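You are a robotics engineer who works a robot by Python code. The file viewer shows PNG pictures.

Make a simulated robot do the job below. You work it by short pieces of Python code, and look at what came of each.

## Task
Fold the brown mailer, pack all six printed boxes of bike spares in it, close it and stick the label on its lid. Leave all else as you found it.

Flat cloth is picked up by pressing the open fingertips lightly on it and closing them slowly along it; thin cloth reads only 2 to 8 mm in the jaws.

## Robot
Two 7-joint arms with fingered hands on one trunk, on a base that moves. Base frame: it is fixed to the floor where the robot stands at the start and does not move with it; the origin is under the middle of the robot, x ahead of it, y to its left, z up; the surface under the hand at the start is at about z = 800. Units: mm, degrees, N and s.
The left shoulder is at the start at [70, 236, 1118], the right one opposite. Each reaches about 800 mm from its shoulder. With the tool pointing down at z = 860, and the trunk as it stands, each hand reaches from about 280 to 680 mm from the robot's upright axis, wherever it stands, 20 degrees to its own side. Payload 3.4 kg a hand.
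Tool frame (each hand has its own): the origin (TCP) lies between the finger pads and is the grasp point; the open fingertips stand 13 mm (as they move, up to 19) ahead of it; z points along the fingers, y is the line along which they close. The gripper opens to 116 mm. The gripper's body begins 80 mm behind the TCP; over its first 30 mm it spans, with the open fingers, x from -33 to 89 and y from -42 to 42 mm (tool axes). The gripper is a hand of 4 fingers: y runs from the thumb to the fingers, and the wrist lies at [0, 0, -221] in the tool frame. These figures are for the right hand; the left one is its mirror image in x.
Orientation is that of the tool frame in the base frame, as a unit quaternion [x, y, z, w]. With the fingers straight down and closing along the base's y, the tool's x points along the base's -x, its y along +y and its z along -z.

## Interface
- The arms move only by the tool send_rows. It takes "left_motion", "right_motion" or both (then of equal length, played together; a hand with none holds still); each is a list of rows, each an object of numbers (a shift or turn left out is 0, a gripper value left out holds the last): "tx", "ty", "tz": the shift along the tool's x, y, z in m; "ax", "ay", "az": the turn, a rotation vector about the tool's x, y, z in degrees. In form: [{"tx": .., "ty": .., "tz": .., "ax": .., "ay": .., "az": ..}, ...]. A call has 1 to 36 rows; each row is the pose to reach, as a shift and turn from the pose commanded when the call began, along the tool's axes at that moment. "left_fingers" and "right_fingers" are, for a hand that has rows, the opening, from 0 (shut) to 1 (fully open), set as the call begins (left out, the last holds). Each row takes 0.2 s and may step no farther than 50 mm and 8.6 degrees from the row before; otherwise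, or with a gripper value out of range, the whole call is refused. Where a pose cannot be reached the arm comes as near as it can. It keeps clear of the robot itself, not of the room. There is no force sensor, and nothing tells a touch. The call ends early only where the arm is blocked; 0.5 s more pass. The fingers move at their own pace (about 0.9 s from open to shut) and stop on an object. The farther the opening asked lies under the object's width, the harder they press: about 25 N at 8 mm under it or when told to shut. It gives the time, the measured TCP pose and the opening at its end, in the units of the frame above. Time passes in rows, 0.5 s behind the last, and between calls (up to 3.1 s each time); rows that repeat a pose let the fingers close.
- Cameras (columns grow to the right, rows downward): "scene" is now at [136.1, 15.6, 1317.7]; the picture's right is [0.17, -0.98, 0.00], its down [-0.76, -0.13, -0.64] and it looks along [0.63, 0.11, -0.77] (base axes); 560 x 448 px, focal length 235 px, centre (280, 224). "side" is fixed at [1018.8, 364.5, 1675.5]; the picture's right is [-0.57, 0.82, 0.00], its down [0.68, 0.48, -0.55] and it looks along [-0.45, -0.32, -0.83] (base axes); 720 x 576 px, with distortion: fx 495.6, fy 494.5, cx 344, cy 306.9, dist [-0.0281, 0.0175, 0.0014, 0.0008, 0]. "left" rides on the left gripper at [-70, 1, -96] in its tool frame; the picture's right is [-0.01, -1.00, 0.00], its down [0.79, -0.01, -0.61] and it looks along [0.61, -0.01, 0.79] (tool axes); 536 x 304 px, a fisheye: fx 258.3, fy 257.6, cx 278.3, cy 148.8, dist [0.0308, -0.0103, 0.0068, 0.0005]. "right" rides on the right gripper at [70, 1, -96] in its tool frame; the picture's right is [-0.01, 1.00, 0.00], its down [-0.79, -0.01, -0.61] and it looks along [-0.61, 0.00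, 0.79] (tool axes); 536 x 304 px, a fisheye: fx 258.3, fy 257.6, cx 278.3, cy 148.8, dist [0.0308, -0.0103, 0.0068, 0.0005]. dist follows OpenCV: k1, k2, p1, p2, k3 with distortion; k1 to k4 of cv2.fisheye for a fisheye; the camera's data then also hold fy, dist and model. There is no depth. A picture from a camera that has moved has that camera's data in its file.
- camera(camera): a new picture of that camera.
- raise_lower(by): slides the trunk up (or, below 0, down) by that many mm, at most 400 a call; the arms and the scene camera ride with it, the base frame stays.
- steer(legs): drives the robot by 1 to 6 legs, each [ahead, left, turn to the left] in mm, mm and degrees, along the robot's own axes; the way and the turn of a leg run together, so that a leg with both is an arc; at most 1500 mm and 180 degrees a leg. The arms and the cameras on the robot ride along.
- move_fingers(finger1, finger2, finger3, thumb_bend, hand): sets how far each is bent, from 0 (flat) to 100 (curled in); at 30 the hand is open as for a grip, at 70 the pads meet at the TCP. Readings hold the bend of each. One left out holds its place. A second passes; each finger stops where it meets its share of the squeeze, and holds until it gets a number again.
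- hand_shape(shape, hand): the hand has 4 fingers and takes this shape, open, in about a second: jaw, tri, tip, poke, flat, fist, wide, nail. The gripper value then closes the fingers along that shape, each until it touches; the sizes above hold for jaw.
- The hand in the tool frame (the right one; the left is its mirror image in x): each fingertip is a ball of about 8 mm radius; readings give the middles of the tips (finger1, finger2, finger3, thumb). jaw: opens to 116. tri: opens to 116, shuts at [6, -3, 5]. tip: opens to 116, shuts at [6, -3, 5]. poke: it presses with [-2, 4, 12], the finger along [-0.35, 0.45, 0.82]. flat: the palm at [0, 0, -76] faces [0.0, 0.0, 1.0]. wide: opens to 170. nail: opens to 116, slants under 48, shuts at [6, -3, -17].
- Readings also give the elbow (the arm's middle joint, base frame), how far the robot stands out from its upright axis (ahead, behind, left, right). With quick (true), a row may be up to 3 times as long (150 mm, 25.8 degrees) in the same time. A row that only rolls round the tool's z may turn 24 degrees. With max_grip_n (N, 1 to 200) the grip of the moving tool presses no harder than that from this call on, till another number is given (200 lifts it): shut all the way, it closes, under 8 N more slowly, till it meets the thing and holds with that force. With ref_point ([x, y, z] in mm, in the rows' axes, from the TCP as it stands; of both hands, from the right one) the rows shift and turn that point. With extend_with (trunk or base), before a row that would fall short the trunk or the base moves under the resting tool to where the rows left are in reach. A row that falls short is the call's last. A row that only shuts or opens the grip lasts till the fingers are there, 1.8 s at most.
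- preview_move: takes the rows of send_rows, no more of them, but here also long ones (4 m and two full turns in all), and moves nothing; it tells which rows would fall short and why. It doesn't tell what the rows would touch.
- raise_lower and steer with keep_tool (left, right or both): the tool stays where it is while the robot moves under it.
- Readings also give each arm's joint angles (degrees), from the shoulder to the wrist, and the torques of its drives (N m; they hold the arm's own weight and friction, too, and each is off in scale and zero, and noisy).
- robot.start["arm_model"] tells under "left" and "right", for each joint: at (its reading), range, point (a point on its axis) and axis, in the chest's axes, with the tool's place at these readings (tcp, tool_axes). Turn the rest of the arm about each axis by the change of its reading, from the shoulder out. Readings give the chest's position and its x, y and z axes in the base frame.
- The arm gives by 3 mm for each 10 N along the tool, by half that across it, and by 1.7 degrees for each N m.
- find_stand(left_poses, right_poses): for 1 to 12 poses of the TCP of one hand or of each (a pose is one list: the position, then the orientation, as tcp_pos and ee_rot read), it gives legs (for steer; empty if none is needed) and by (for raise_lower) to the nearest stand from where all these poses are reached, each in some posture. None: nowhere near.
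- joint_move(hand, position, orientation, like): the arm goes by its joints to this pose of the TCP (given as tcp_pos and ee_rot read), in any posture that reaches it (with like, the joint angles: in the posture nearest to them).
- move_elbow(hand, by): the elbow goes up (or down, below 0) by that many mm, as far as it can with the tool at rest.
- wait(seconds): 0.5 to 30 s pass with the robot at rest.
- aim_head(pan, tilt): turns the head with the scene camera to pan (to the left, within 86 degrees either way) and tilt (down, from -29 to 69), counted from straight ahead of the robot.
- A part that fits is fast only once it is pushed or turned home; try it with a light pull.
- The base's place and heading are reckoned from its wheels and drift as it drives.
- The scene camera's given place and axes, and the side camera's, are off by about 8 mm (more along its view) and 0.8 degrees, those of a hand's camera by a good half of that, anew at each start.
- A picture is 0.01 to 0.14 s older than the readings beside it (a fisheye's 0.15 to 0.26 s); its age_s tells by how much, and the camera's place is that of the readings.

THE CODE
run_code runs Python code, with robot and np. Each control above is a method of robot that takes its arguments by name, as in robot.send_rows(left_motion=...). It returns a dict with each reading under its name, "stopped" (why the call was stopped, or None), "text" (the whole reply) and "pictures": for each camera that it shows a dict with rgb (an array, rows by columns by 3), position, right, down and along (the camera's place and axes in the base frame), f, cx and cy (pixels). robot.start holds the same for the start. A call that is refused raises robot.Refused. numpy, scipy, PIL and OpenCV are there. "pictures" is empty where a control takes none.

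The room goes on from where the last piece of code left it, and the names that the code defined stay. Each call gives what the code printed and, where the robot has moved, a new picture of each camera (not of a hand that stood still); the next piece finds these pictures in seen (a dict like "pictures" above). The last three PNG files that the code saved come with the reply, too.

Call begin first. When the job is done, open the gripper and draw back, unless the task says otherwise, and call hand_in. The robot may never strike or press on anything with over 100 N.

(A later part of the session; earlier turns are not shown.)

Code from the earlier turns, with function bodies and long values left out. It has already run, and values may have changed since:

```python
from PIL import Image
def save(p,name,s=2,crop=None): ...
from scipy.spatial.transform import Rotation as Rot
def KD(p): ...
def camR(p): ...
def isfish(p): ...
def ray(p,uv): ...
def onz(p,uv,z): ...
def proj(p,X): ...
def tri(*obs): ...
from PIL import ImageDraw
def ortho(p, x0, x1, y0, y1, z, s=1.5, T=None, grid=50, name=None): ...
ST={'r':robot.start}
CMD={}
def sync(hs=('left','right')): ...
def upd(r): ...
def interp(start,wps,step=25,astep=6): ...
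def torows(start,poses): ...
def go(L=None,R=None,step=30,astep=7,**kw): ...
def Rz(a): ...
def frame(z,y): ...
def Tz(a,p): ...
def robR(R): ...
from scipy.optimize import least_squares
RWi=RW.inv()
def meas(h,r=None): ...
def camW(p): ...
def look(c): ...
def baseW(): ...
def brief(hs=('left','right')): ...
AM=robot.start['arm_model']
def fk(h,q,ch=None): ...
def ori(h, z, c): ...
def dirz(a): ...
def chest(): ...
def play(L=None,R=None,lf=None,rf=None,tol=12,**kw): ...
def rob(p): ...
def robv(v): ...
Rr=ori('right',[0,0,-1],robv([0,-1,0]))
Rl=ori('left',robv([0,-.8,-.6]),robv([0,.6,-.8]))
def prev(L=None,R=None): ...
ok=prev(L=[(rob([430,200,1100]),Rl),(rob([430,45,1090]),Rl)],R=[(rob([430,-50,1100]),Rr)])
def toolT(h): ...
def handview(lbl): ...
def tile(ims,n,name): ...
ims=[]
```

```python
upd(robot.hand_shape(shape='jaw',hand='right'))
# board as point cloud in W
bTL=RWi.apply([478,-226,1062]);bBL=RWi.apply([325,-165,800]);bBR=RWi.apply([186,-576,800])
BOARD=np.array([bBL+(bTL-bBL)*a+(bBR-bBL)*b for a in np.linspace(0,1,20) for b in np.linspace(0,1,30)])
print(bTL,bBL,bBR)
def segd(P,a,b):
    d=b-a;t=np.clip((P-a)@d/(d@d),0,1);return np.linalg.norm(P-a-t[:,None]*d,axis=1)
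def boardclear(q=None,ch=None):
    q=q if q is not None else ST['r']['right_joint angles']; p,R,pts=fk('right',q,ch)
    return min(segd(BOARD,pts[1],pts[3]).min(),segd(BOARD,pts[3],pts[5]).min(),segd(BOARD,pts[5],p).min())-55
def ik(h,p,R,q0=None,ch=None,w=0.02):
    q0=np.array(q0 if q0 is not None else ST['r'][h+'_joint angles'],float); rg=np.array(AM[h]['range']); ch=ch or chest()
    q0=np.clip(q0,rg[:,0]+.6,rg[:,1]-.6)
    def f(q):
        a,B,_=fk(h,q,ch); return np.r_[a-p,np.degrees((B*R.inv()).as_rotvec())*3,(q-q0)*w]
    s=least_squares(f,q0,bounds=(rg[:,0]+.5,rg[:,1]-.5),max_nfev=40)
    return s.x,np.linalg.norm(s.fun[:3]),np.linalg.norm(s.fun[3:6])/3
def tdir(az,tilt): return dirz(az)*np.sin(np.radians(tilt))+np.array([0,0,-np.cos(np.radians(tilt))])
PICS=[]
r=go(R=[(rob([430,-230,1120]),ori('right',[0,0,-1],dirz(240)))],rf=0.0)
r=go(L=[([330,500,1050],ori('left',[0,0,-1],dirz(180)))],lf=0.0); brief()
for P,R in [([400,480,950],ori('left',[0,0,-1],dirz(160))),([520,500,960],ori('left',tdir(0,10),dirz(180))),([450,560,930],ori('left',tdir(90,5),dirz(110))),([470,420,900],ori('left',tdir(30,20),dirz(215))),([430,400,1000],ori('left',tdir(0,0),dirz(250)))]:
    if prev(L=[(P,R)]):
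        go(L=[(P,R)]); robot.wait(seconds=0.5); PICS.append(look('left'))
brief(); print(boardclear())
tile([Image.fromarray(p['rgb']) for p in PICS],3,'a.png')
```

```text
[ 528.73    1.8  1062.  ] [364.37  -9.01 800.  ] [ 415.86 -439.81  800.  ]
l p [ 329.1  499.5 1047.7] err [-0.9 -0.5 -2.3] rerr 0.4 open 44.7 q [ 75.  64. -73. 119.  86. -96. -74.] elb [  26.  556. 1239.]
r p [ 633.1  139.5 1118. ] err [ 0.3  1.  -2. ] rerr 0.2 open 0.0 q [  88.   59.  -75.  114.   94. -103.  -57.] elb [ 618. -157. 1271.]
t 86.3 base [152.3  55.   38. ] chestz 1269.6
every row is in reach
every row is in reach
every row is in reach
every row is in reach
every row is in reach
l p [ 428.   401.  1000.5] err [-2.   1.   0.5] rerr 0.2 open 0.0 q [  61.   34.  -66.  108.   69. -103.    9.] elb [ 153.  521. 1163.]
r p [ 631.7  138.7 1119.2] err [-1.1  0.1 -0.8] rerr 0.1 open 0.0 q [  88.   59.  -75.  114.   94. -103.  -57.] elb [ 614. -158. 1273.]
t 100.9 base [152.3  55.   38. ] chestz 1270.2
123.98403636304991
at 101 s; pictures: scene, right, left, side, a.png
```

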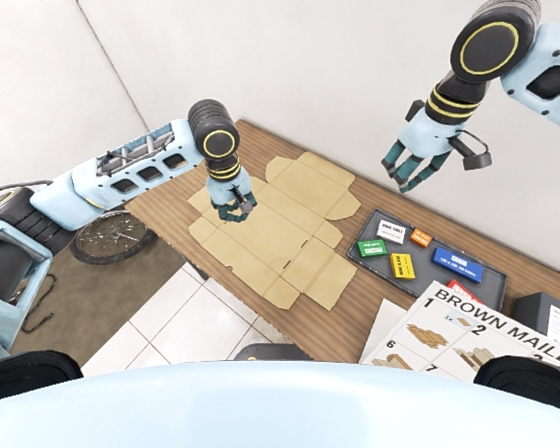

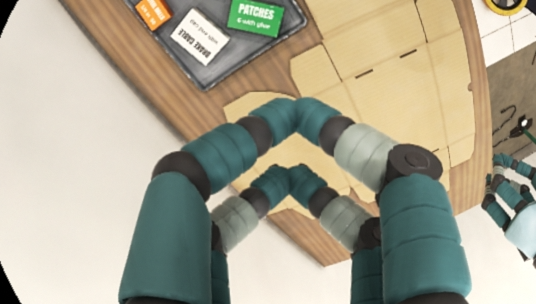

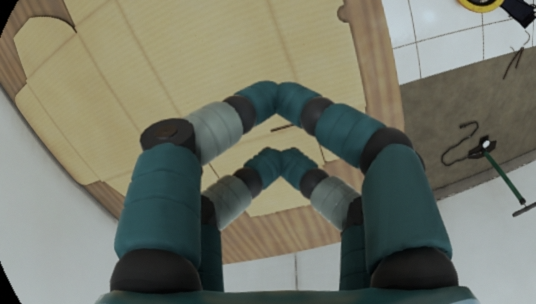

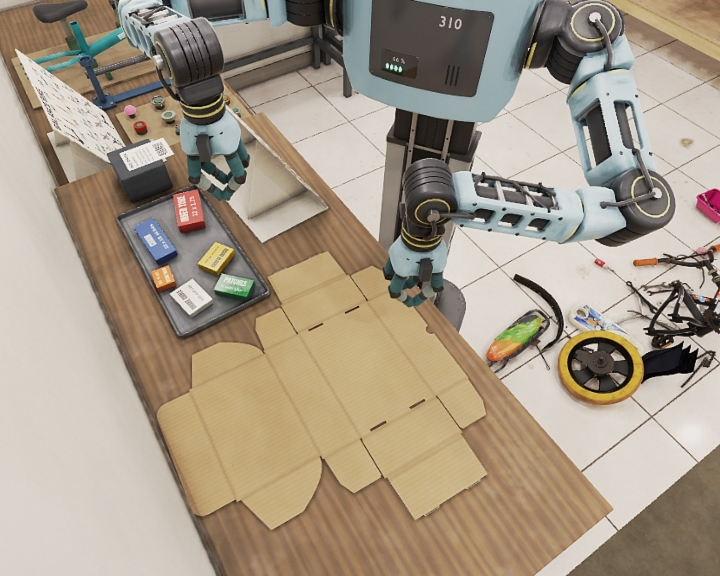

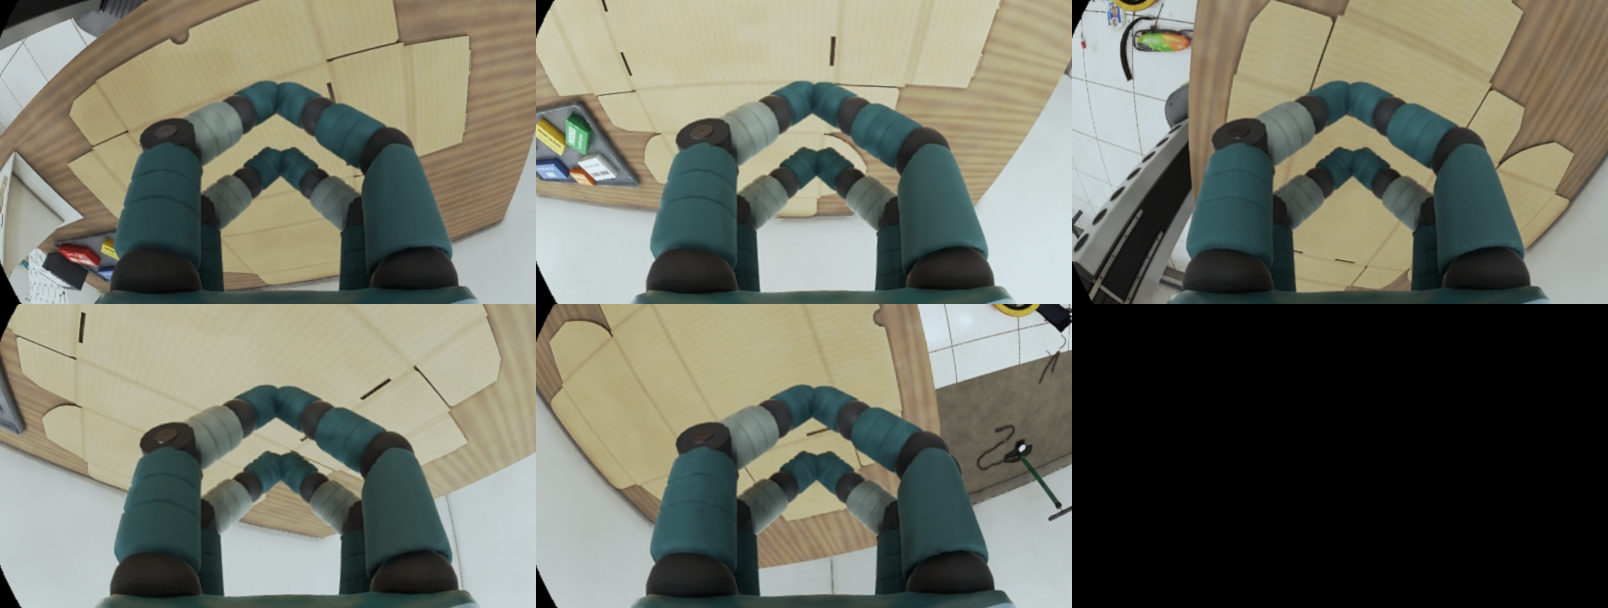

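```python
PICS=[]
play(L=[CMD['left']]*3,R=[CMD['right']]*3,lf=1,rf=1)
for P,R in [([440,400,980],ori('left',tdir(0,0),dirz(180))),([450,480,940],ori('left',tdir(0,0),dirz(120))),([480,560,950],ori('left',tdir(90,10),dirz(90))),([400,470,900],ori('left',tdir(30,15),dirz(160))),([420,380,900],ori('left',tdir(30,15),dirz(215))),([470,330,1000],ori('left',tdir(0,0),dirz(255)))]:
    if prev(L=[(P,R)]):
        go(L=[(P,R)]); upd(robot.wait(seconds=0.5)); PICS.append(look('left'))
go(L=[([330,560,1050],ori('left',[0,0,-1],dirz(190)))])
for P,R in [([560,220,1000],ori('right',tdir(90,5),dirz(270))),([520,270,930],ori('right',tdir(90,15),dirz(250))),([460,330,960],ori('right',tdir(60,10),dirz(210))),([450,390,980],ori('right',tdir(40,10),dirz(180))),([620,330,960],ori('right',tdir(90,5),dirz(310)))]:
    q,e1,e2=ik('right',np.array(P,float),R); print('clear',boardclear(q))
    if prev(R=[(P,R)]):
        go(R=[(P,R)]); upd(robot.wait(seconds=0.5)); PICS.append(look('right')); print(boardclear())
go(R=[([620,170,1080],ori('right',[0,0,-1],dirz(250)))])
brief()
PICS.append(look('side')); PICS.append(look('scene'))
tile([Image.fromarray(p['rgb']) for p in PICS[:-2]],3,'a.png')
```

```text
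every row is in reach
every row is in reach
every row is in reach
every row is in reach
every row is in reach
every row is in reach
clear 117.57288861889873
every row is in reach
117.53810511689178
clear 59.04121508341163
every row is in reach
60.98827389575186
clear 59.270485873639686
every row is in reach
60.25496602996692
clear 79.93686990199762
every row is in reach
78.6539766182348
clear 90.19155772184749
every row is in reach
102.09592747029865
l p [ 328.1  559.  1049.4] err [-1.9 -1.  -0.6] rerr 0.4 open 115.7 q [ 69.  64. -65. 109.  84. -99. -75.] elb [  22.  550. 1230.]
r p [ 621.2  171.  1079.2] err [ 1.2  1.  -0.8] rerr 0.2 open 115.8 q [  82.   53.  -75.  112.   89. -100.  -64.] elb [ 622. -131. 1250.]
t 140.3 base [152.3  55.   38. ] chestz 1268.3
at 140 s; pictures: scene, right, left, side, a.png
```

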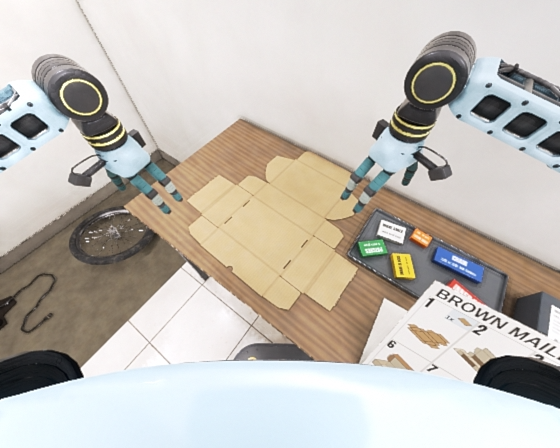

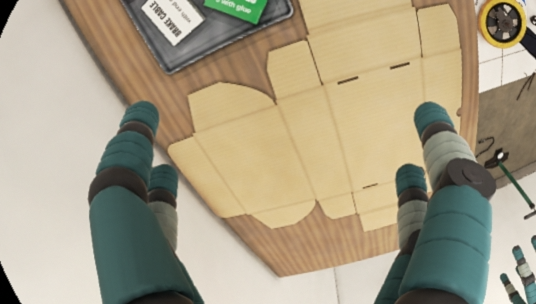

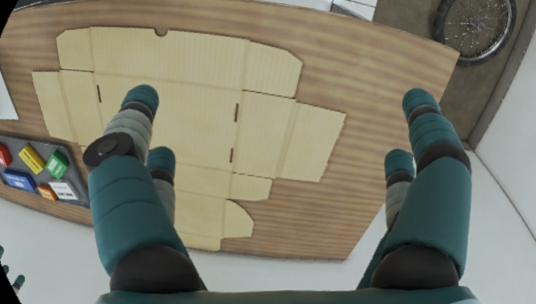

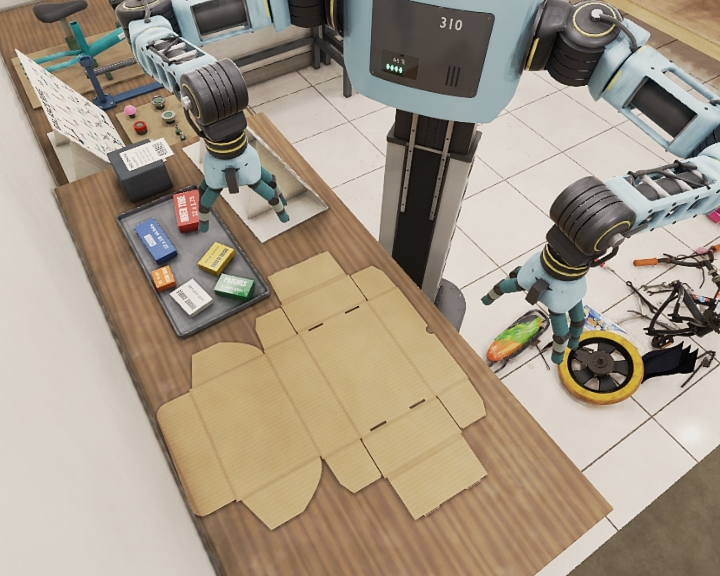

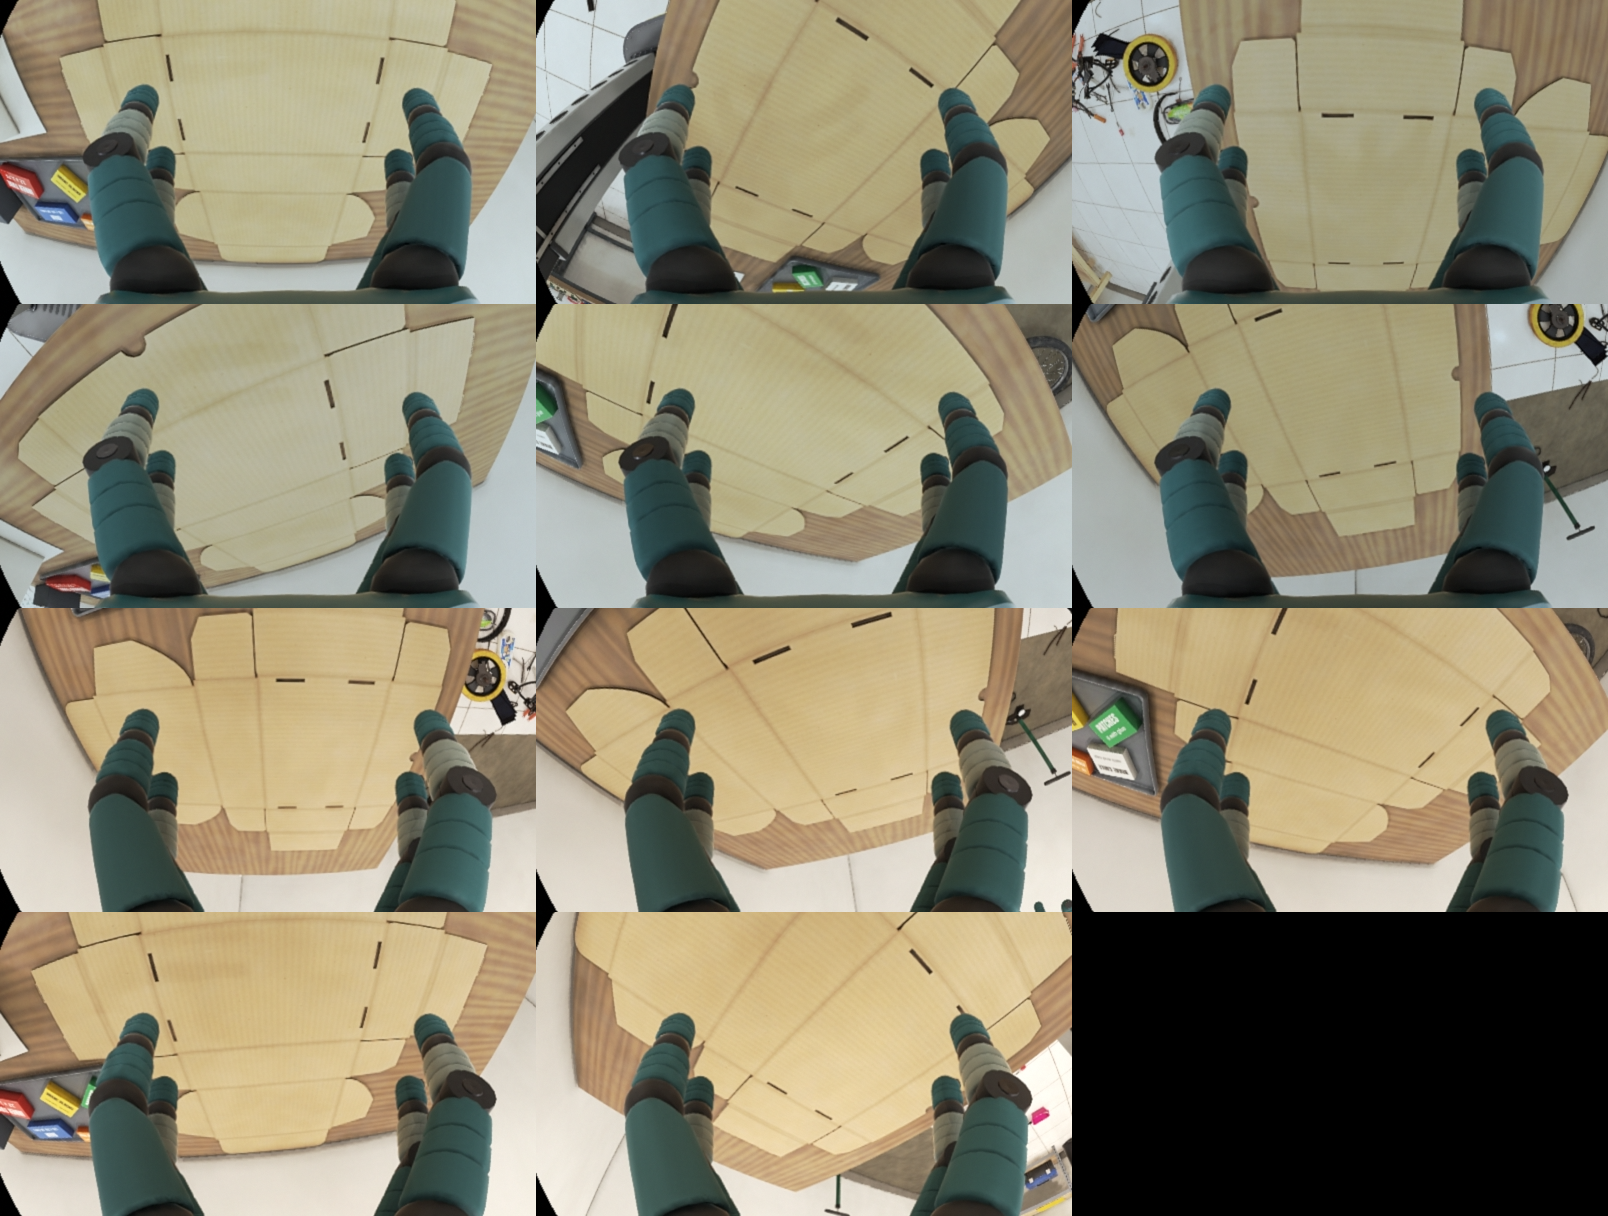

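```python
from scipy import ndimage as ndi
def slotdet(p,P,z=803,s=2):
    I=np.array(ortho(p,P[0]-45,P[0]+45,P[1]-30,P[1]+30,z,s,grid=0)).astype(float); g=I.mean(2)
    bg=np.median(g); d=np.clip(bg-g,0,None)/bg; m=d>0.25
    lab,n=ndi.label(m); best=None
    for k in range(1,n+1):
        ys,xs=np.nonzero(lab==k)
        h=(ys.max()-ys.min())/s;w=(xs.max()-xs.min())/s
        if 24<h<40 and w<10 and ys.min()>2 and ys.max()<g.shape[0]-3:
            wv=d[ys,xs]; cy=(ys.max()+ys.min())/2; cx=(xs*wv).sum()/wv.sum()
            best=np.array([P[0]+45-(cy+.5)/s,P[1]+30-(cx+.5)/s,z])
    return best
SL0=np.array([[472,284],[558,284],[472,526],[558,526]],float)
OBS=[]
for i,p in enumerate(PICS):
    row=[]
    for j,P in enumerate(SL0):
        b=slotdet(p,P)
        row.append(None if b is None else b[:2].round(1).tolist())
        if b is not None: OBS.append((i,j,proj(p,b)[0]))
    print(p['name'],row)
def corr(p,c):
    q=dict(p); R=camR(p); Rn=R@Rot.from_rotvec(np.radians(c[3:])).as_matrix()
    q['position']=np.array(p['position'])+R@c[:3]; q['right'],q['down'],q['along']=Rn.T; return q
names=['left','right','side','scene']
def res(x):
    C={n:x[6*i:6*i+6] for i,n in enumerate(names)}; S=np.c_[x[24:32].reshape(4,2),np.full(4,x[32])]
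    e=[(proj(corr(PICS[i],C[PICS[i]['name']]),S[j])[0]-uv)/0.7 for i,j,uv in OBS]
    pr=np.r_[np.tile([3,3,3,.35,.35,.35],2),np.tile([6,6,6,.6,.6,.6],2)]
    return np.r_[np.concatenate(e),x[:24]/pr]
s=least_squares(res,np.r_[np.zeros(24),SL0.ravel(),803],loss='soft_l1')
print(s.x[:24].reshape(4,6)); print(s.x[24:32].reshape(4,2),s.x[32]); print('rms',np.sqrt(np.mean(s.fun[:-24]**2))*.7)
CAL={n:s.x[6*i:6*i+6] for i,n in enumerate(names)}
```

```text
left [[460.8, 275.6], [546.0, 275.2], [461.8, 517.5], [547.5, 516.6]]
left [[463.2, 280.7], [547.8, 280.5], [465.5, 520.1], [550.8, 519.6]]
left [[464.2, 279.5], [549.5, 278.8], [466.0, 519.3], [551.8, 519.0]]
left [None, None, [463.8, 517.1], [548.5, 516.4]]
left [None, [546.0, 273.6], [462.8, 514.6], [547.2, 513.1]]
left [None, [549.8, 269.5], [466.2, 510.9], [551.8, 509.9]]
right [[456.8, 280.0], [546.0, 279.3], [458.0, 531.9], [546.8, 530.7]]
right [[459.8, 277.6], [549.8, 277.0], [460.5, 532.3], [551.0, 531.0]]
right [None, [554.8, 275.6], [466.8, 529.3], [556.8, 528.5]]
right [[468.8, 274.0], [545.2, 255.6], [470.5, 525.6], [560.2, 525.0]]
right [None, [541.2, 269.7], [454.0, 521.4], [543.2, 520.1]]
side [[465.2, 278.0], [551.8, 277.9], [465.2, 521.4], [551.2, 521.4]]
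scene [[473.2, 280.7], [561.2, 279.9], [477.2, 528.8], [564.8, 528.4]]
[[ 0.21  0.28  1.03 -0.55 -0.13 -0.23]
 [-2.77 -5.49  6.74  0.15 -0.26 -0.27]
 [-1.28 -1.21  4.25  0.12 -0.03  0.25]
 [-0.35  2.88  3.23 -0.7   0.02 -0.25]]
[[464.95 274.08]
 [550.78 273.24]
 [465.99 516.42]
 [551.85 515.94]] 802.8560122633627
rms 1.7485123596637906
at 140 s; pictures: none, as the robot has not moved
```

```python
OBS=[o for o in OBS if not(o[0]==9 and o[1]==1)]
s=least_squares(res,s.x,loss='soft_l1')
print(s.x[:24].reshape(4,6)); print(s.x[24:32].reshape(4,2),s.x[32]); print('rms',np.sqrt(np.mean(s.fun[:-24]**2))*.7)
CAL={n:s.x[6*i:6*i+6] for i,n in enumerate(names)}
for i,p in enumerate(PICS):
    print(p['name'],[(onz(corr(p,CAL[p['name']]),uv,s.x[32])[0,:2]-s.x[24:32].reshape(4,2)[j]).round(1).tolist() for k,j,uv in OBS if k==i])
def look(c):
    r=robot.camera(camera=c); p=corr(camW(r['pictures'][c]),CAL[c]); p['name']=c; return p
def cs(c):
    p=corr(camW(seen[c]),CAL[c]); p['name']=c; return p
PC=[corr(p,CAL[p['name']]) for p in PICS]
ortho(PC[-2],310,920,80,720,803,2.2,grid=20,name='o1.png')
ortho(PC[2],330,700,380,700,803,3.5,grid=20,name='o2.png')
```

```text
[[ 0.24  0.14  0.98 -0.55 -0.13 -0.27]
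 [-3.23 -5.41  6.34  0.21 -0.23 -0.23]
 [-1.31 -1.12  3.51  0.12 -0.04  0.23]
 [-0.23  2.94  2.81 -0.71  0.02 -0.27]]
[[464.96 273.74]
 [551.11 273.12]
 [465.97 516.52]
 [551.96 516.05]] 802.4846940257236
rms 0.4992583214386981
left [[-0.2, 0.5], [-0.1, 0.5], [-1.1, 0.3], [-0.8, 0.5]]
left [[0.2, 1.2], [-0.4, 1.7], [0.4, 0.7], [-0.3, 0.9]]
left [[-0.6, -1.3], [-0.6, -0.6], [-0.5, -0.5], [-0.6, 0.1]]
left [[0.7, -0.7], [0.7, -0.9]]
left [[-0.1, 1.0], [0.1, 0.8], [0.4, 0.9]]
left [[0.8, -0.3], [1.7, -0.8], [2.0, -0.6]]
right [[-0.3, 1.2], [0.0, 1.4], [0.2, 1.4], [-0.1, 1.4]]
right [[-0.1, -0.6], [0.1, -0.5], [-0.0, -1.8], [0.1, -2.0]]
right [[0.0, -0.6], [-0.4, -0.3], [-0.1, -0.6]]
right [[0.4, -0.1], [0.5, 0.3], [0.9, 0.1]]
right [[-1.3, -0.9], [-0.2, -1.5], [-0.4, -1.6]]
side [[-0.0, -0.5], [0.3, -0.3], [-0.0, 0.2], [-0.2, 0.4]]
scene [[-0.6, -0.5], [0.0, -0.5], [0.6, 0.9], [0.6, 0.9]]
at 140 s; pictures: o1.png, o2.png
```

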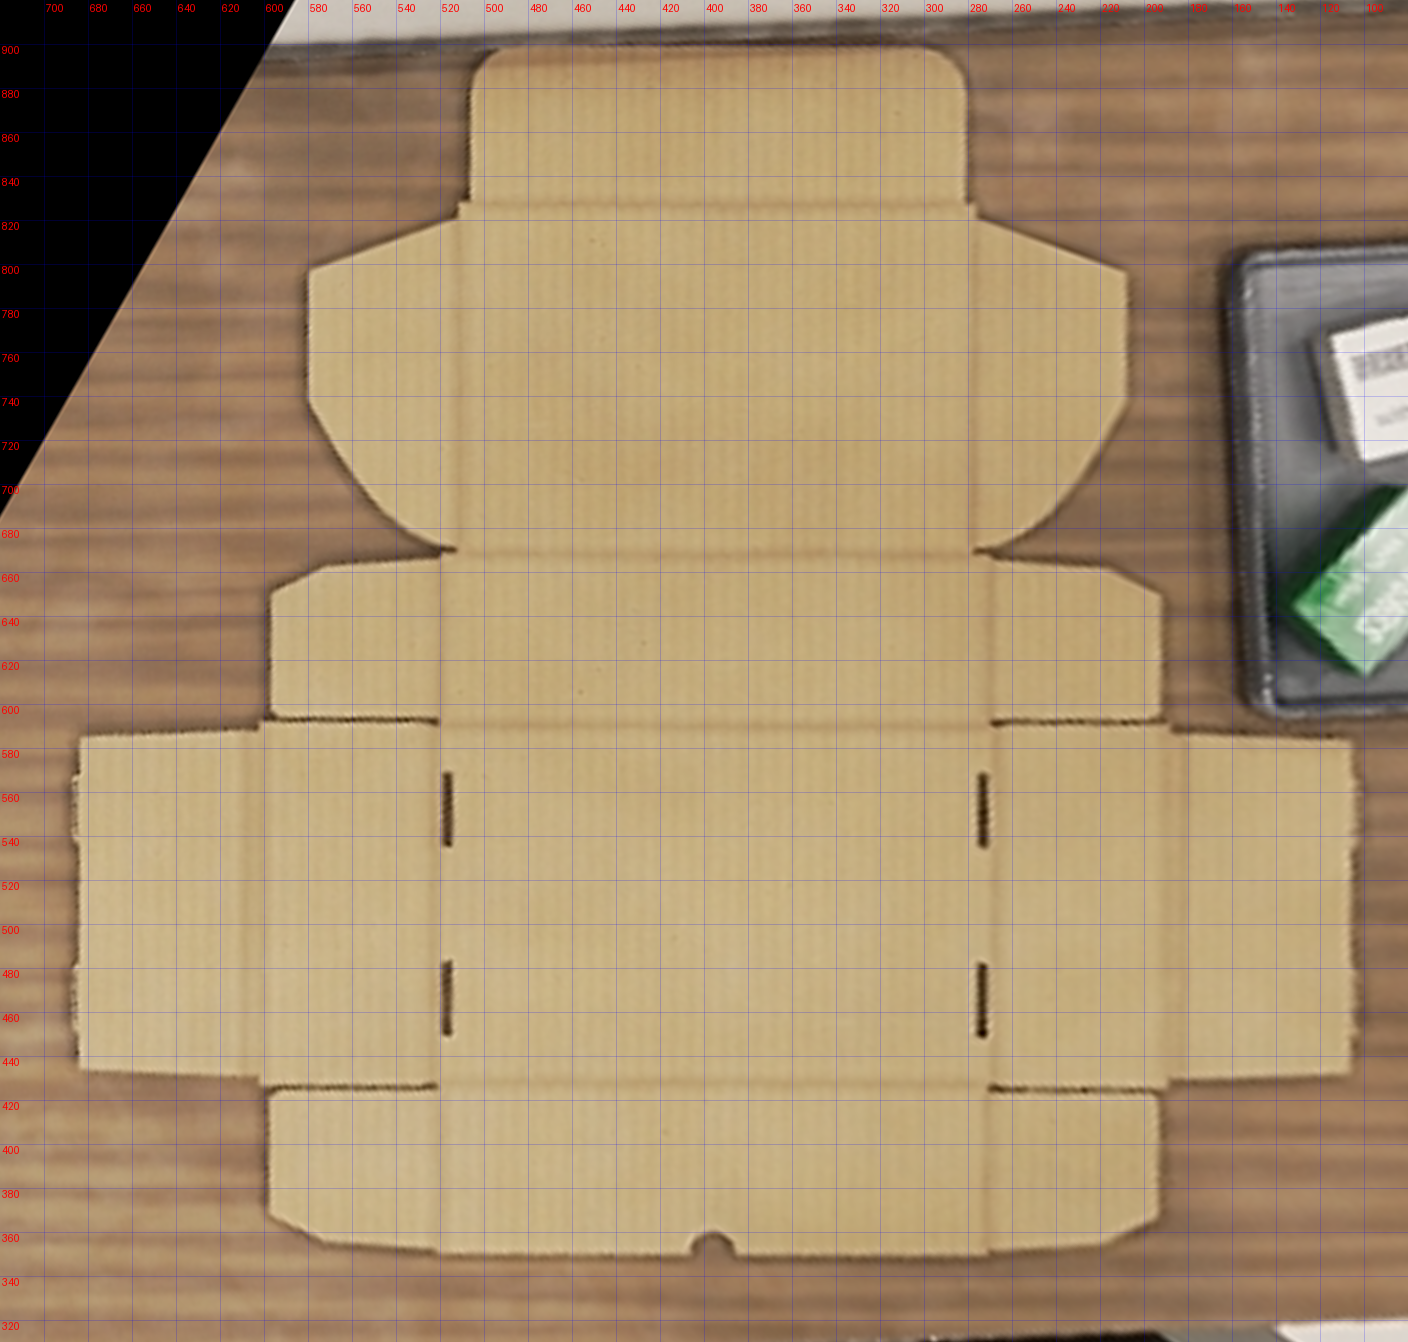

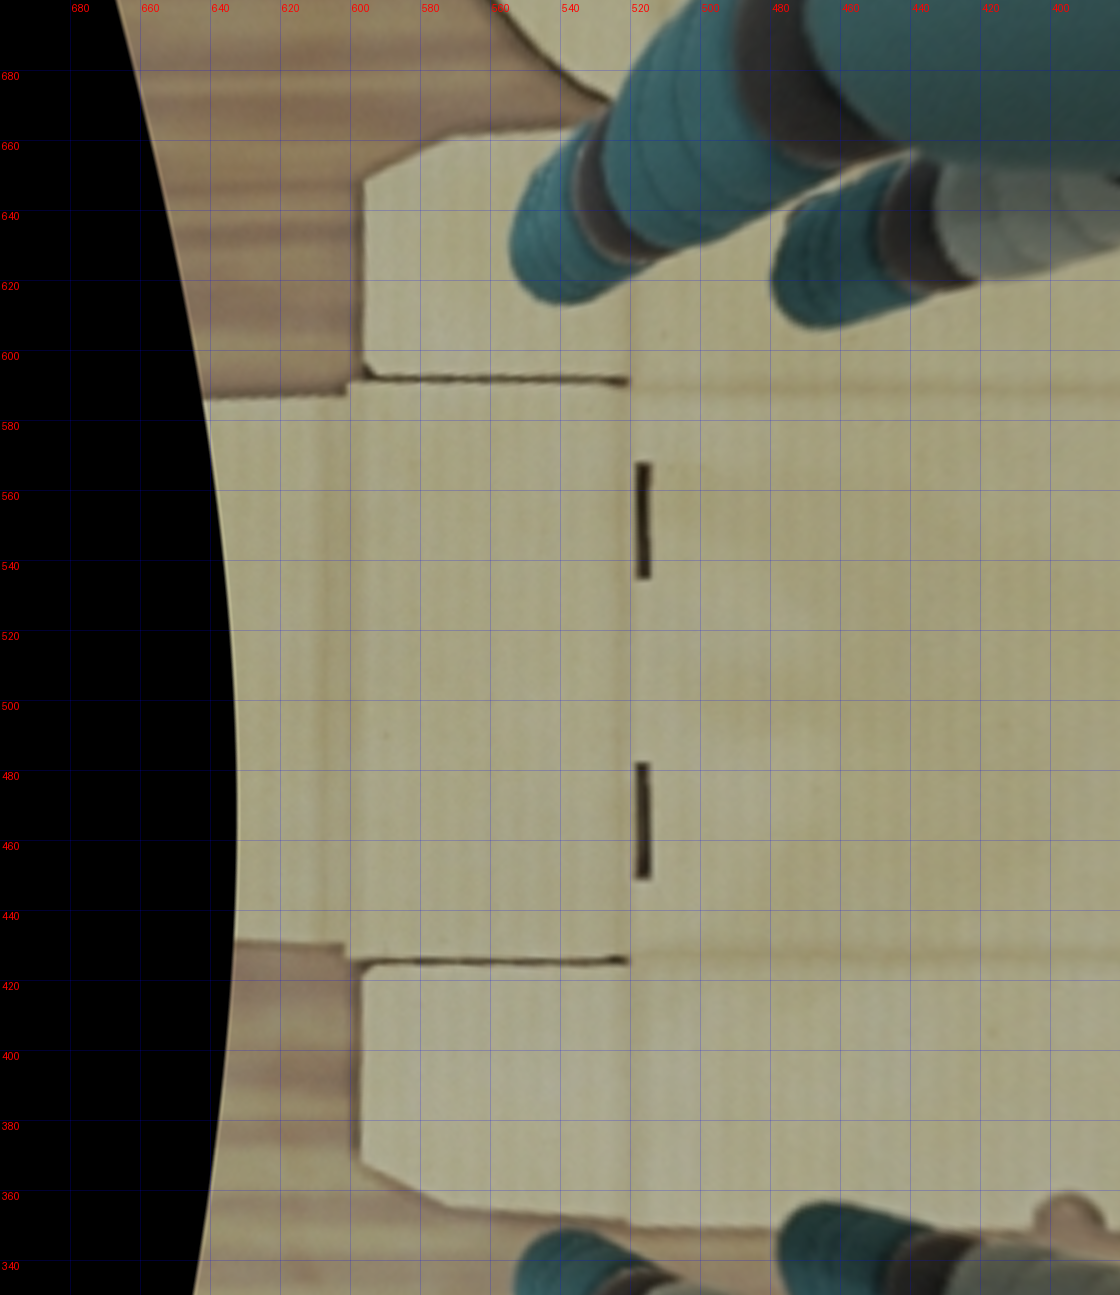

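```python
def mir(P): return [(x,-y) for x,y in P]
PAN={}
def addp(n,par,poly,hp,hd): PAN[n]=dict(par=par,poly=np.array([(x,y,0) for x,y in poly],float),hp=np.array([*hp,0.]) if hp else None,hd=np.array([*hd,0.]) if hd else None)
addp('base',None,[(-81,-128),(81,-128),(81,128),(-81,128)],None,None)
addp('F','base',[(-81,-125.5),(-81,125.5),(-159.5,125.5),(-159.5,-125.5)],(-81,0),(0,1))
addp('B','base',[(81,-125.5),(81,125.5),(159.5,125.5),(159.5,-125.5)],(81,0),(0,-1))
addp('lid','B',[(159.5,-117.5),(159.5,117.5),(319,117.5),(319,-117.5)],(159.5,0),(0,-1))
addp('tuck','lid',[(319,-113),(319,113),(375,113),(386,108),(391,97),(391,-97),(386,-108),(375,-113)],(319,0),(0,-1))
for s_,sg in (('L',1),('R',-1)):
    m=(lambda P:P) if sg>0 else mir
    ear=[(84,125.5),(157,125.5),(153.5,178),(141.5,202.5),(87,202.5),(84,199)]
    addp('eB'+s_,'B',m(ear),(0,125.5*sg),(sg,0))
    addp('eF'+s_,'F',m([(-x,y) for x,y in ear]),(0,125.5*sg),(sg,0))
    addp('fl'+s_,'lid',m([(162,117.5),(312.5,117.5),(288,185),(229,185),(200,169),(178,150),(166,132)]),(0,117.5*sg),(sg,0))
    addp('S'+s_,'base',m([(-83,128),(83,128),(83,205.5),(-83,205.5)]),(0,128*sg),(sg,0))
    addp('T'+s_,'S'+s_,m([(-80,205.5),(80,205.5),(80,213),(-80,213)]),(0,205.5*sg),(sg,0))
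    addp('I'+s_,'T'+s_,m([(-79,213),(79,213),(76,289),(58,289),(57,292),(29,292),(28,289),(-28,289),(-29,292),(-57,292),(-58,289),(-76,289)]),(0,213*sg),(sg,0))
BOX=dict(x=508.5,y=394.8,z=801.5,a=-0.2); ANG={k:0. for k in PAN}
def boxT(B=None):
    B=B or BOX; return Tz(B['a'],[B['x'],B['y'],B['z']])
def panT(n,A=None,B=None):
    A=A or ANG; p=PAN[n]
    if p['par'] is None: return boxT(B)
    R=Rot.from_rotvec(p['hd']*np.radians(A[n])).as_matrix(); T=np.eye(4);T[:3,:3]=R;T[:3,3]=p['hp']-R@p['hp']
    return panT(p['par'],A,B)@T
def ap(T,P): return np.array(P,float)@T[:3,:3].T+T[:3,3]
def bx(P): return ap(boxT(),P)
def bv(v): return Rz(BOX['a']).apply(v)
def overlay(p,s=2,crop=None,A=None,B=None,name=None,only=None,pts=None):
    im=p['rgb']; crop=crop or (0,0,im.shape[1],im.shape[0])
    I=Image.fromarray(im).crop(crop); I=I.resize((int(I.width*s),int(I.height*s)),Image.LANCZOS); d=ImageDraw.Draw(I,'RGBA')
    f=lambda X:((proj(p,X)+.5-np.array(crop[:2]))*s)
    for n in (PAN if only is None else only):
        P=ap(panT(n,A,B),PAN[n]['poly'])
        for a,b in zip(P,np.roll(P,-1,0)):
            L=np.linspace(a,b,12); ok=((L-p['position'])@camR(p)[:,2])>5
            uv=f(L[ok]) if ok.sum()>1 else []
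            if len(uv): d.line([tuple(x) for x in uv],fill=(255,0,0,150),width=1)
    if pts is not None:
        for u,v in f(pts): d.ellipse([u-3,v-3,u+3,v+3],outline=(0,0,255,255))
    if name: I.save(name)
    return I
def tips(h):
    p,R=meas(h); return R.apply(np.array(ST['r'][h+'_fingertips']))+p
overlay(PC[-2],2.5,(140,220,520,560),name='a.png')
Rh=ori('right',tdir(90,15),dirz(270))
def at(R,off,P): return (np.array(P,float)-R.apply(off),R)
hp=bx([10,-70,0])
go(R=[(hp+[0,0,100],Rh),(hp+[0,0,30],Rh)],rf=0.5); print(boardclear()); print(tips('right'))
brief()
```

```text
22.543400307238457
[[480.2  306.88 821.2 ]
 [480.38 344.75 830.55]
 [553.87 344.29 831.64]
 [554.1  307.58 821.47]]
l p [ 327.5  559.2 1049.5] err [-2.5 -0.8 -0.5] rerr 0.4 open 115.7 q [ 69.  64. -65. 109.  84. -99. -75.] elb [  22.  550. 1230.]
r p [517.  324.9 830.8] err [-1.3  0.2 -0.7] rerr 0.2 open 57.8 q [ 60.  24. -93.  90.  56. -61. -70.] elb [ 579.  -19. 1134.]
t 143.3 base [152.3  55.   38. ] chestz 1268.3
at 143 s; pictures: scene, right, side, a.png
```

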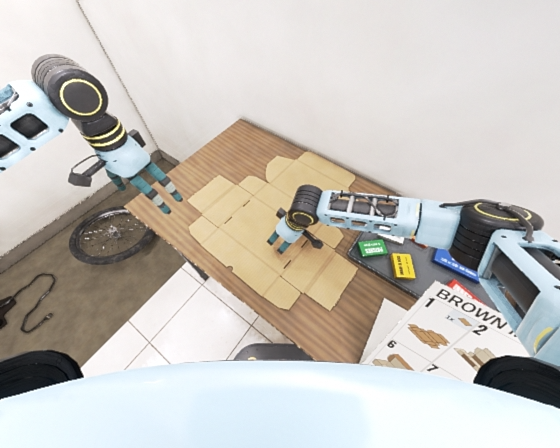

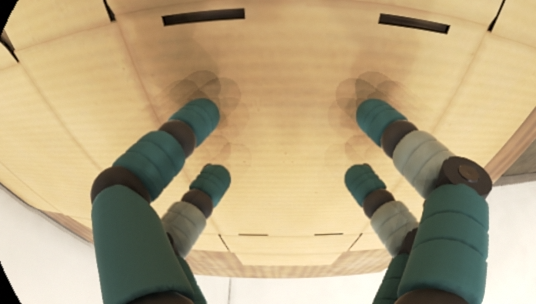

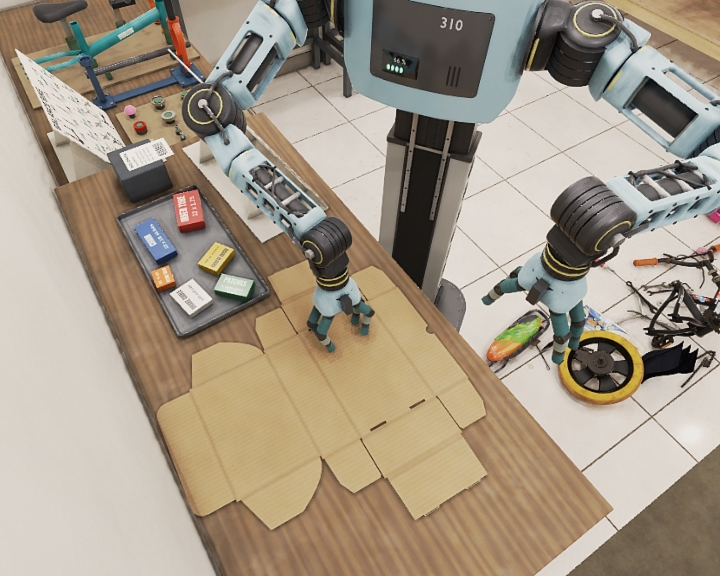

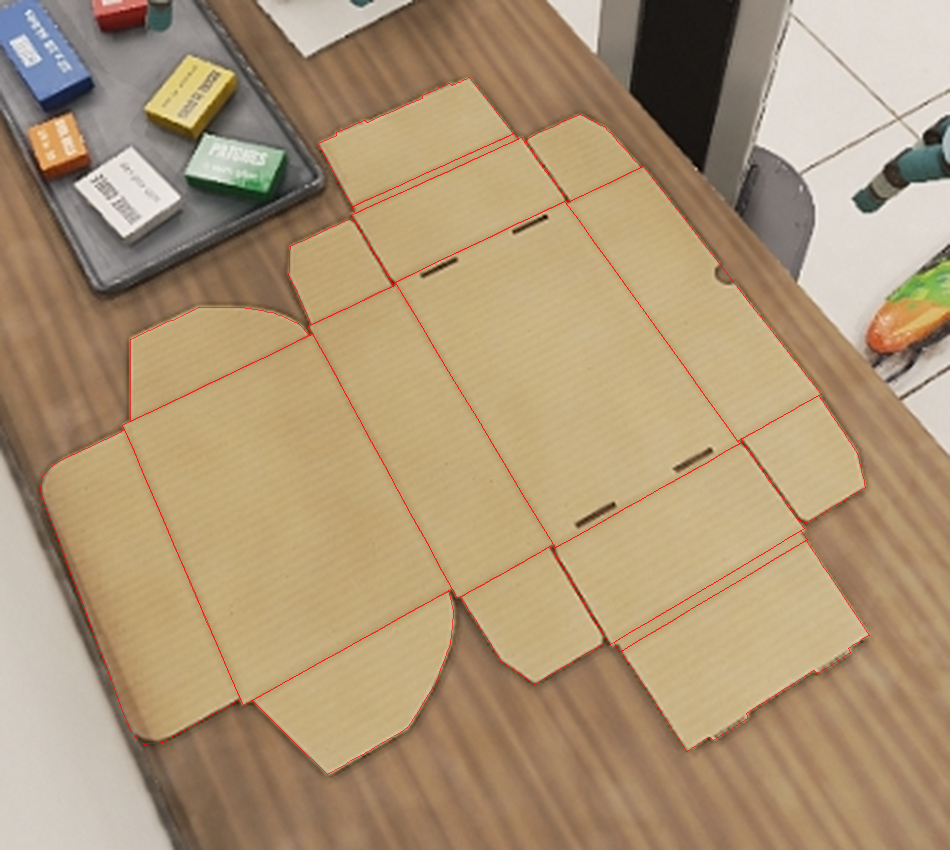

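```python
r=upd(robot.move_elbow(hand='right',by=60)); print([l for l in r['text'].split('\n') if 'elbow' in l]); brief(['right']); print(boardclear())
def chk(h,poses,every=3):
    q=np.array(ST['r'][h+'_joint angles'],float); worst=(0,0); cl=1e9; ch=chest()
    idx=sorted(set(list(range(every-1,len(poses),every))+[len(poses)-1]))
    for i in idx:
        q,e1,e2=ik(h,poses[i][0],poses[i][1],q,ch); worst=(max(worst[0],e1),max(worst[1],e2))
        if h=='right': cl=min(cl,boardclear(q,ch))
    return worst,cl,q
def go(L=None,R=None,step=30,astep=7,check=True,**kw):
    a=interp(CMD['left'],L,step,astep) if L else None
    b=interp(CMD['right'],R,step,astep) if R else None
    return run(a,b,check,**kw)
def run(a=None,b=None,check=True,**kw):
    if check:
        for h,s in (('left',a),('right',b)):
            if s:
                w,cl,q=chk(h,s)
                if w[0]>2 or w[1]>1.5 or cl<20: raise RuntimeError('plan fails %s %s clear %.0f q %s'%(h,np.round(w,1),cl,q.round(0)))
    r=play(a,b,**kw)
    if b and boardclear()<35: print('WARNING board clearance %.0f'%boardclear())
    return r
Rh=ori('right',tdir(90,0),dirz(270))
go(R=[(hp+[0,0,25],Rh)])
for z in (18,16,14,13,12,11,10):
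    play(R=[(hp+[0,0,z],Rh)]); print(z,(meas('right')[0]-CMD['right'][0]).round(1),tips('right')[:,2].round(1),np.array(ST['r']['right_joint torques']))
brief(['right']); print(boardclear())
```

```text
['left_elbow: [256.7, 487.1, 1230.1]', 'right_elbow: [540.0, -249.0, 1194.1]']
r p [517.2 325.  830.8] err [-1.1  0.2 -0.7] rerr 0.3 open 57.8 q [  76.   21. -113.   90.   67.  -49.  -62.] elb [ 595.    8. 1194.]
t 144.3 base [152.3  55.   38. ] chestz 1268.7
73.61032908165461
18 [-0.5  1.4 -1. ] [814.  813.2 814.2 813.9] [11.61 -1.73  4.42 -0.52 -0.08  0.03  0.07]
16 [-0.5  2.1 -1.7] [811.3 810.5 811.5 811.2] [11.53 -1.59  4.45 -0.79 -0.06  0.04 -0.02]
14 [-0.5  2.1 -0.1] [811.  810.  811.  810.9] [10.36 -1.54  3.74 -0.67 -0.04  0.11 -0.03]
13 [-0.7  2.1  0.8] [810.9 809.9 810.9 810.8] [ 8.96 -1.64  2.91 -0.78 -0.04  0.18 -0.02]
12 [0.3 0.9 1.8] [810.8 811.1 810.7 810.9] [ 7.97 -1.63  2.62 -0.71 -0.05  0.31 -0.03]
11 [0.1 0.8 2.8] [811.1 811.1 810.7 809.5] [ 7.51 -1.81  1.81 -0.6   0.08  0.58 -0.15]
10 [-0.3  0.8  4.1] [810.5 809.8 811.  811. ] [ 5.95 -0.94  1.31 -0.8   0.07  0.59  0.  ]
r p [518.  325.6 815.6] err [-0.3  0.8  4.1] rerr 0.1 open 58.4 q [  74.    8. -112.   72.   81.  -63.  -74.] elb [ 566.   57. 1182.]
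t 149.8 base [152.4  55.   38. ] chestz 1269.7
82.16101234107768
at 150 s; pictures: scene, right, side
```

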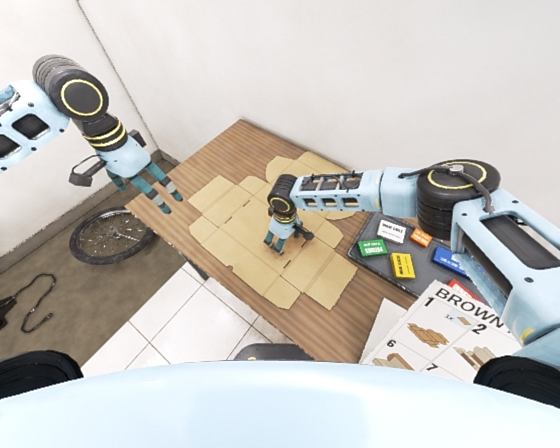

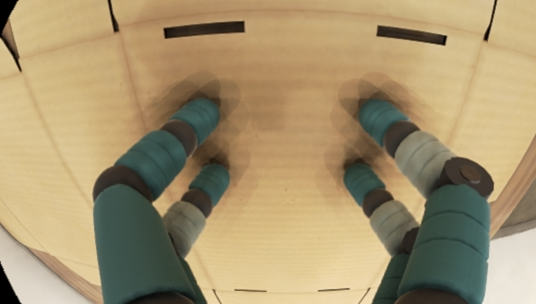

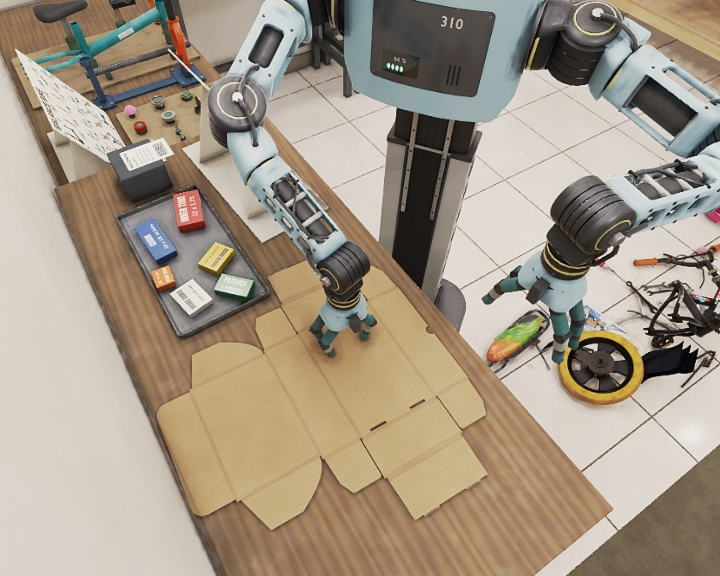

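```python
def tipy(f): return 8+58*f
def knuckle(ty,tz=5):
    b=np.array([26,-76.]);t=np.array([ty,tz]);d=np.linalg.norm(t-b);d=min(d,93.9);a=(45**2-49**2+d*d)/(2*d);hh=np.sqrt(max(45**2-a*a,0));u=(t-b)/np.linalg.norm(t-b)
    return b+u*a+hh*np.array([u[1],-u[0]])
for f in (0,.2,.4,.5,1): k=knuckle(tipy(f)); print(f,k,np.degrees(np.arctan2(k[0]-tipy(f),5-k[1])))
def hold(h,P,R,f=None,press=3.5,above=25):
    # press four fingertips on the panel at P (surface point)
    P=np.array(P,float); kw={}
    if f is not None: kw['lf' if h=='left' else 'rf']=f
    a={('L' if h=='left' else 'R'):[(P+[0,0,14+above],R)]}; go(**a,**kw)
    a={('L' if h=='left' else 'R'):[(P+[0,0,14-press],R)]}; go(**a,step=10)
go(R=[(CMD['right'][0]+[0,0,25],Rh)])
hold('right',bx([38,-65,0]),Rh,f=0.3)
fL=0.4
RL=ori('left',tdir(0,33),dirz(90)); print(RL.as_matrix())
offL=np.array([0,tipy(fL),5])
go(L=[at(RL,offL,bx([-178,60,120])),at(RL,offL,bx([-178,60,25]))],lf=fL)
for z in (12,9,7.5,6):
    play(L=[at(RL,offL,bx([-176,60,z]))]); print(z,(meas('left')[0]-CMD['left'][0]).round(1),tips('left')[:2].round(1).tolist(),np.array(ST['r']['left_joint torques']))
brief()
```

```text
0 [ 39.03 -32.93] 39.28478235569924
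0.2 [ 46.51 -35.95] 33.31532843492313
0.4 [ 52.08 -39.33] 25.222368024079792
0.5 [ 54.16 -40.9 ] 20.496677914655052
1 [ 56.71 -43.11] -10.923382329401605
[[ 0.   -0.84  0.54]
 [-1.    0.    0.  ]
 [ 0.   -0.54 -0.84]]
12 [-1.6 -1.3  0.1] [[331.0, 473.2, 814.1], [331.3, 435.3, 815.4]] [ 9.36  4.6   4.28  3.48 -0.16  0.46 -0.06]
9 [-0.  -0.  -0.3] [[332.6, 474.5, 810.7], [332.8, 436.6, 812.0]] [ 8.42  4.23  4.26  4.02 -0.18  0.35 -0.03]
7.5 [-0.1  1.1  0.7] [[332.5, 475.6, 810.2], [332.7, 437.7, 811.5]] [ 8.57  4.09  4.2   3.4  -0.19  0.4  -0.02]
6 [-1.3  0.6  2.1] [[331.3, 475.1, 810.1], [331.6, 437.2, 811.4]] [ 8.33  4.27  4.11  2.92 -0.19  0.24 -0.04]
l p [354.9 456.  830.8] err [-1.3  0.6  2.1] rerr 0.2 open 46.6 q [  41.   67.  -86.  117.   30.  -34. -145.] elb [ -17.  529. 1170.]
r p [544.3 330.4 816.6] err [-2.   0.7  4.6] rerr 0.4 open 35.1 q [  73.    8. -110.   66.   83.  -62.  -80.] elb [ 565.   62. 1181.]
t 160.8 base [152.4  55.   38. ] chestz 1269.5
at 161 s; pictures: scene, right, left, side
```

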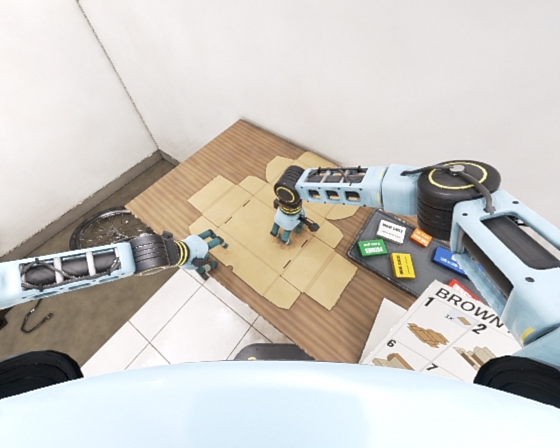

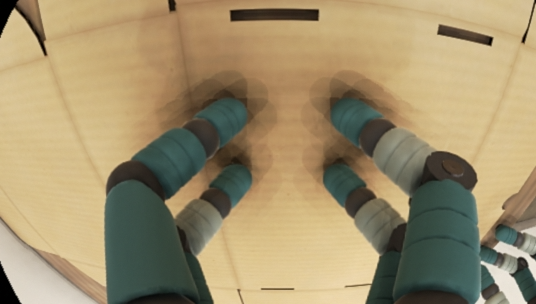

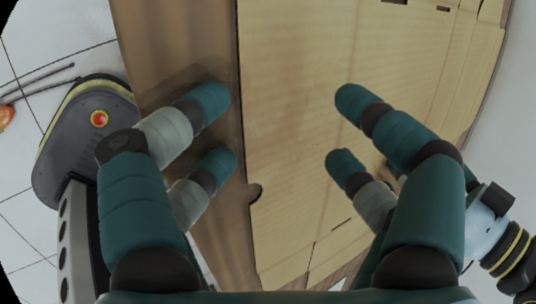

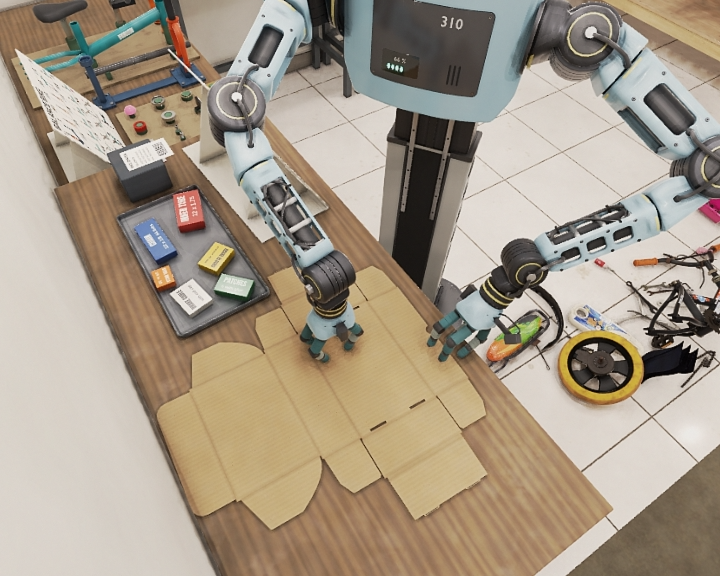

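```python
go(L=[at(RL,offL,bx([-174,60,7])),at(RL,offL,bx([-158,60,7]))],step=3); brief(['left']); print(tips('left')[:2])
a=look('left')
go(L=[at(RL,offL,bx([-146,60,8]))],step=3); brief(['left']); print(tips('left')[:2])
b=look('left')
tile([overlay(p,2.5,(100,0,400,304),only=[]) for p in (a,b)],2,'a.png')
```

```text
l p [371.8 454.9 831.4] err [-2.4 -0.5  1.7] rerr 0.5 open 48.1 q [  43.   64.  -86.  115.   33.  -36. -146.] elb [  -3.  528. 1163.]
t 162.8 base [152.3  55.   38.1] chestz 1269.2
[[346.29 473.62 809.22]
 [346.98 435.32 808.97]]
l p [379.  455.6 832.8] err [-7.2  0.3  2.1] rerr 1.6 open 48.7 q [  44.   62.  -87.  114.   36.  -38. -148.] elb [   4.  527. 1161.]
t 164.5 base [152.3  55.   38.1] chestz 1269.2
[[353.33 475.41 811.16]
 [351.67 436.91 810.25]]
at 164 s; pictures: scene, left, side, a.png
```

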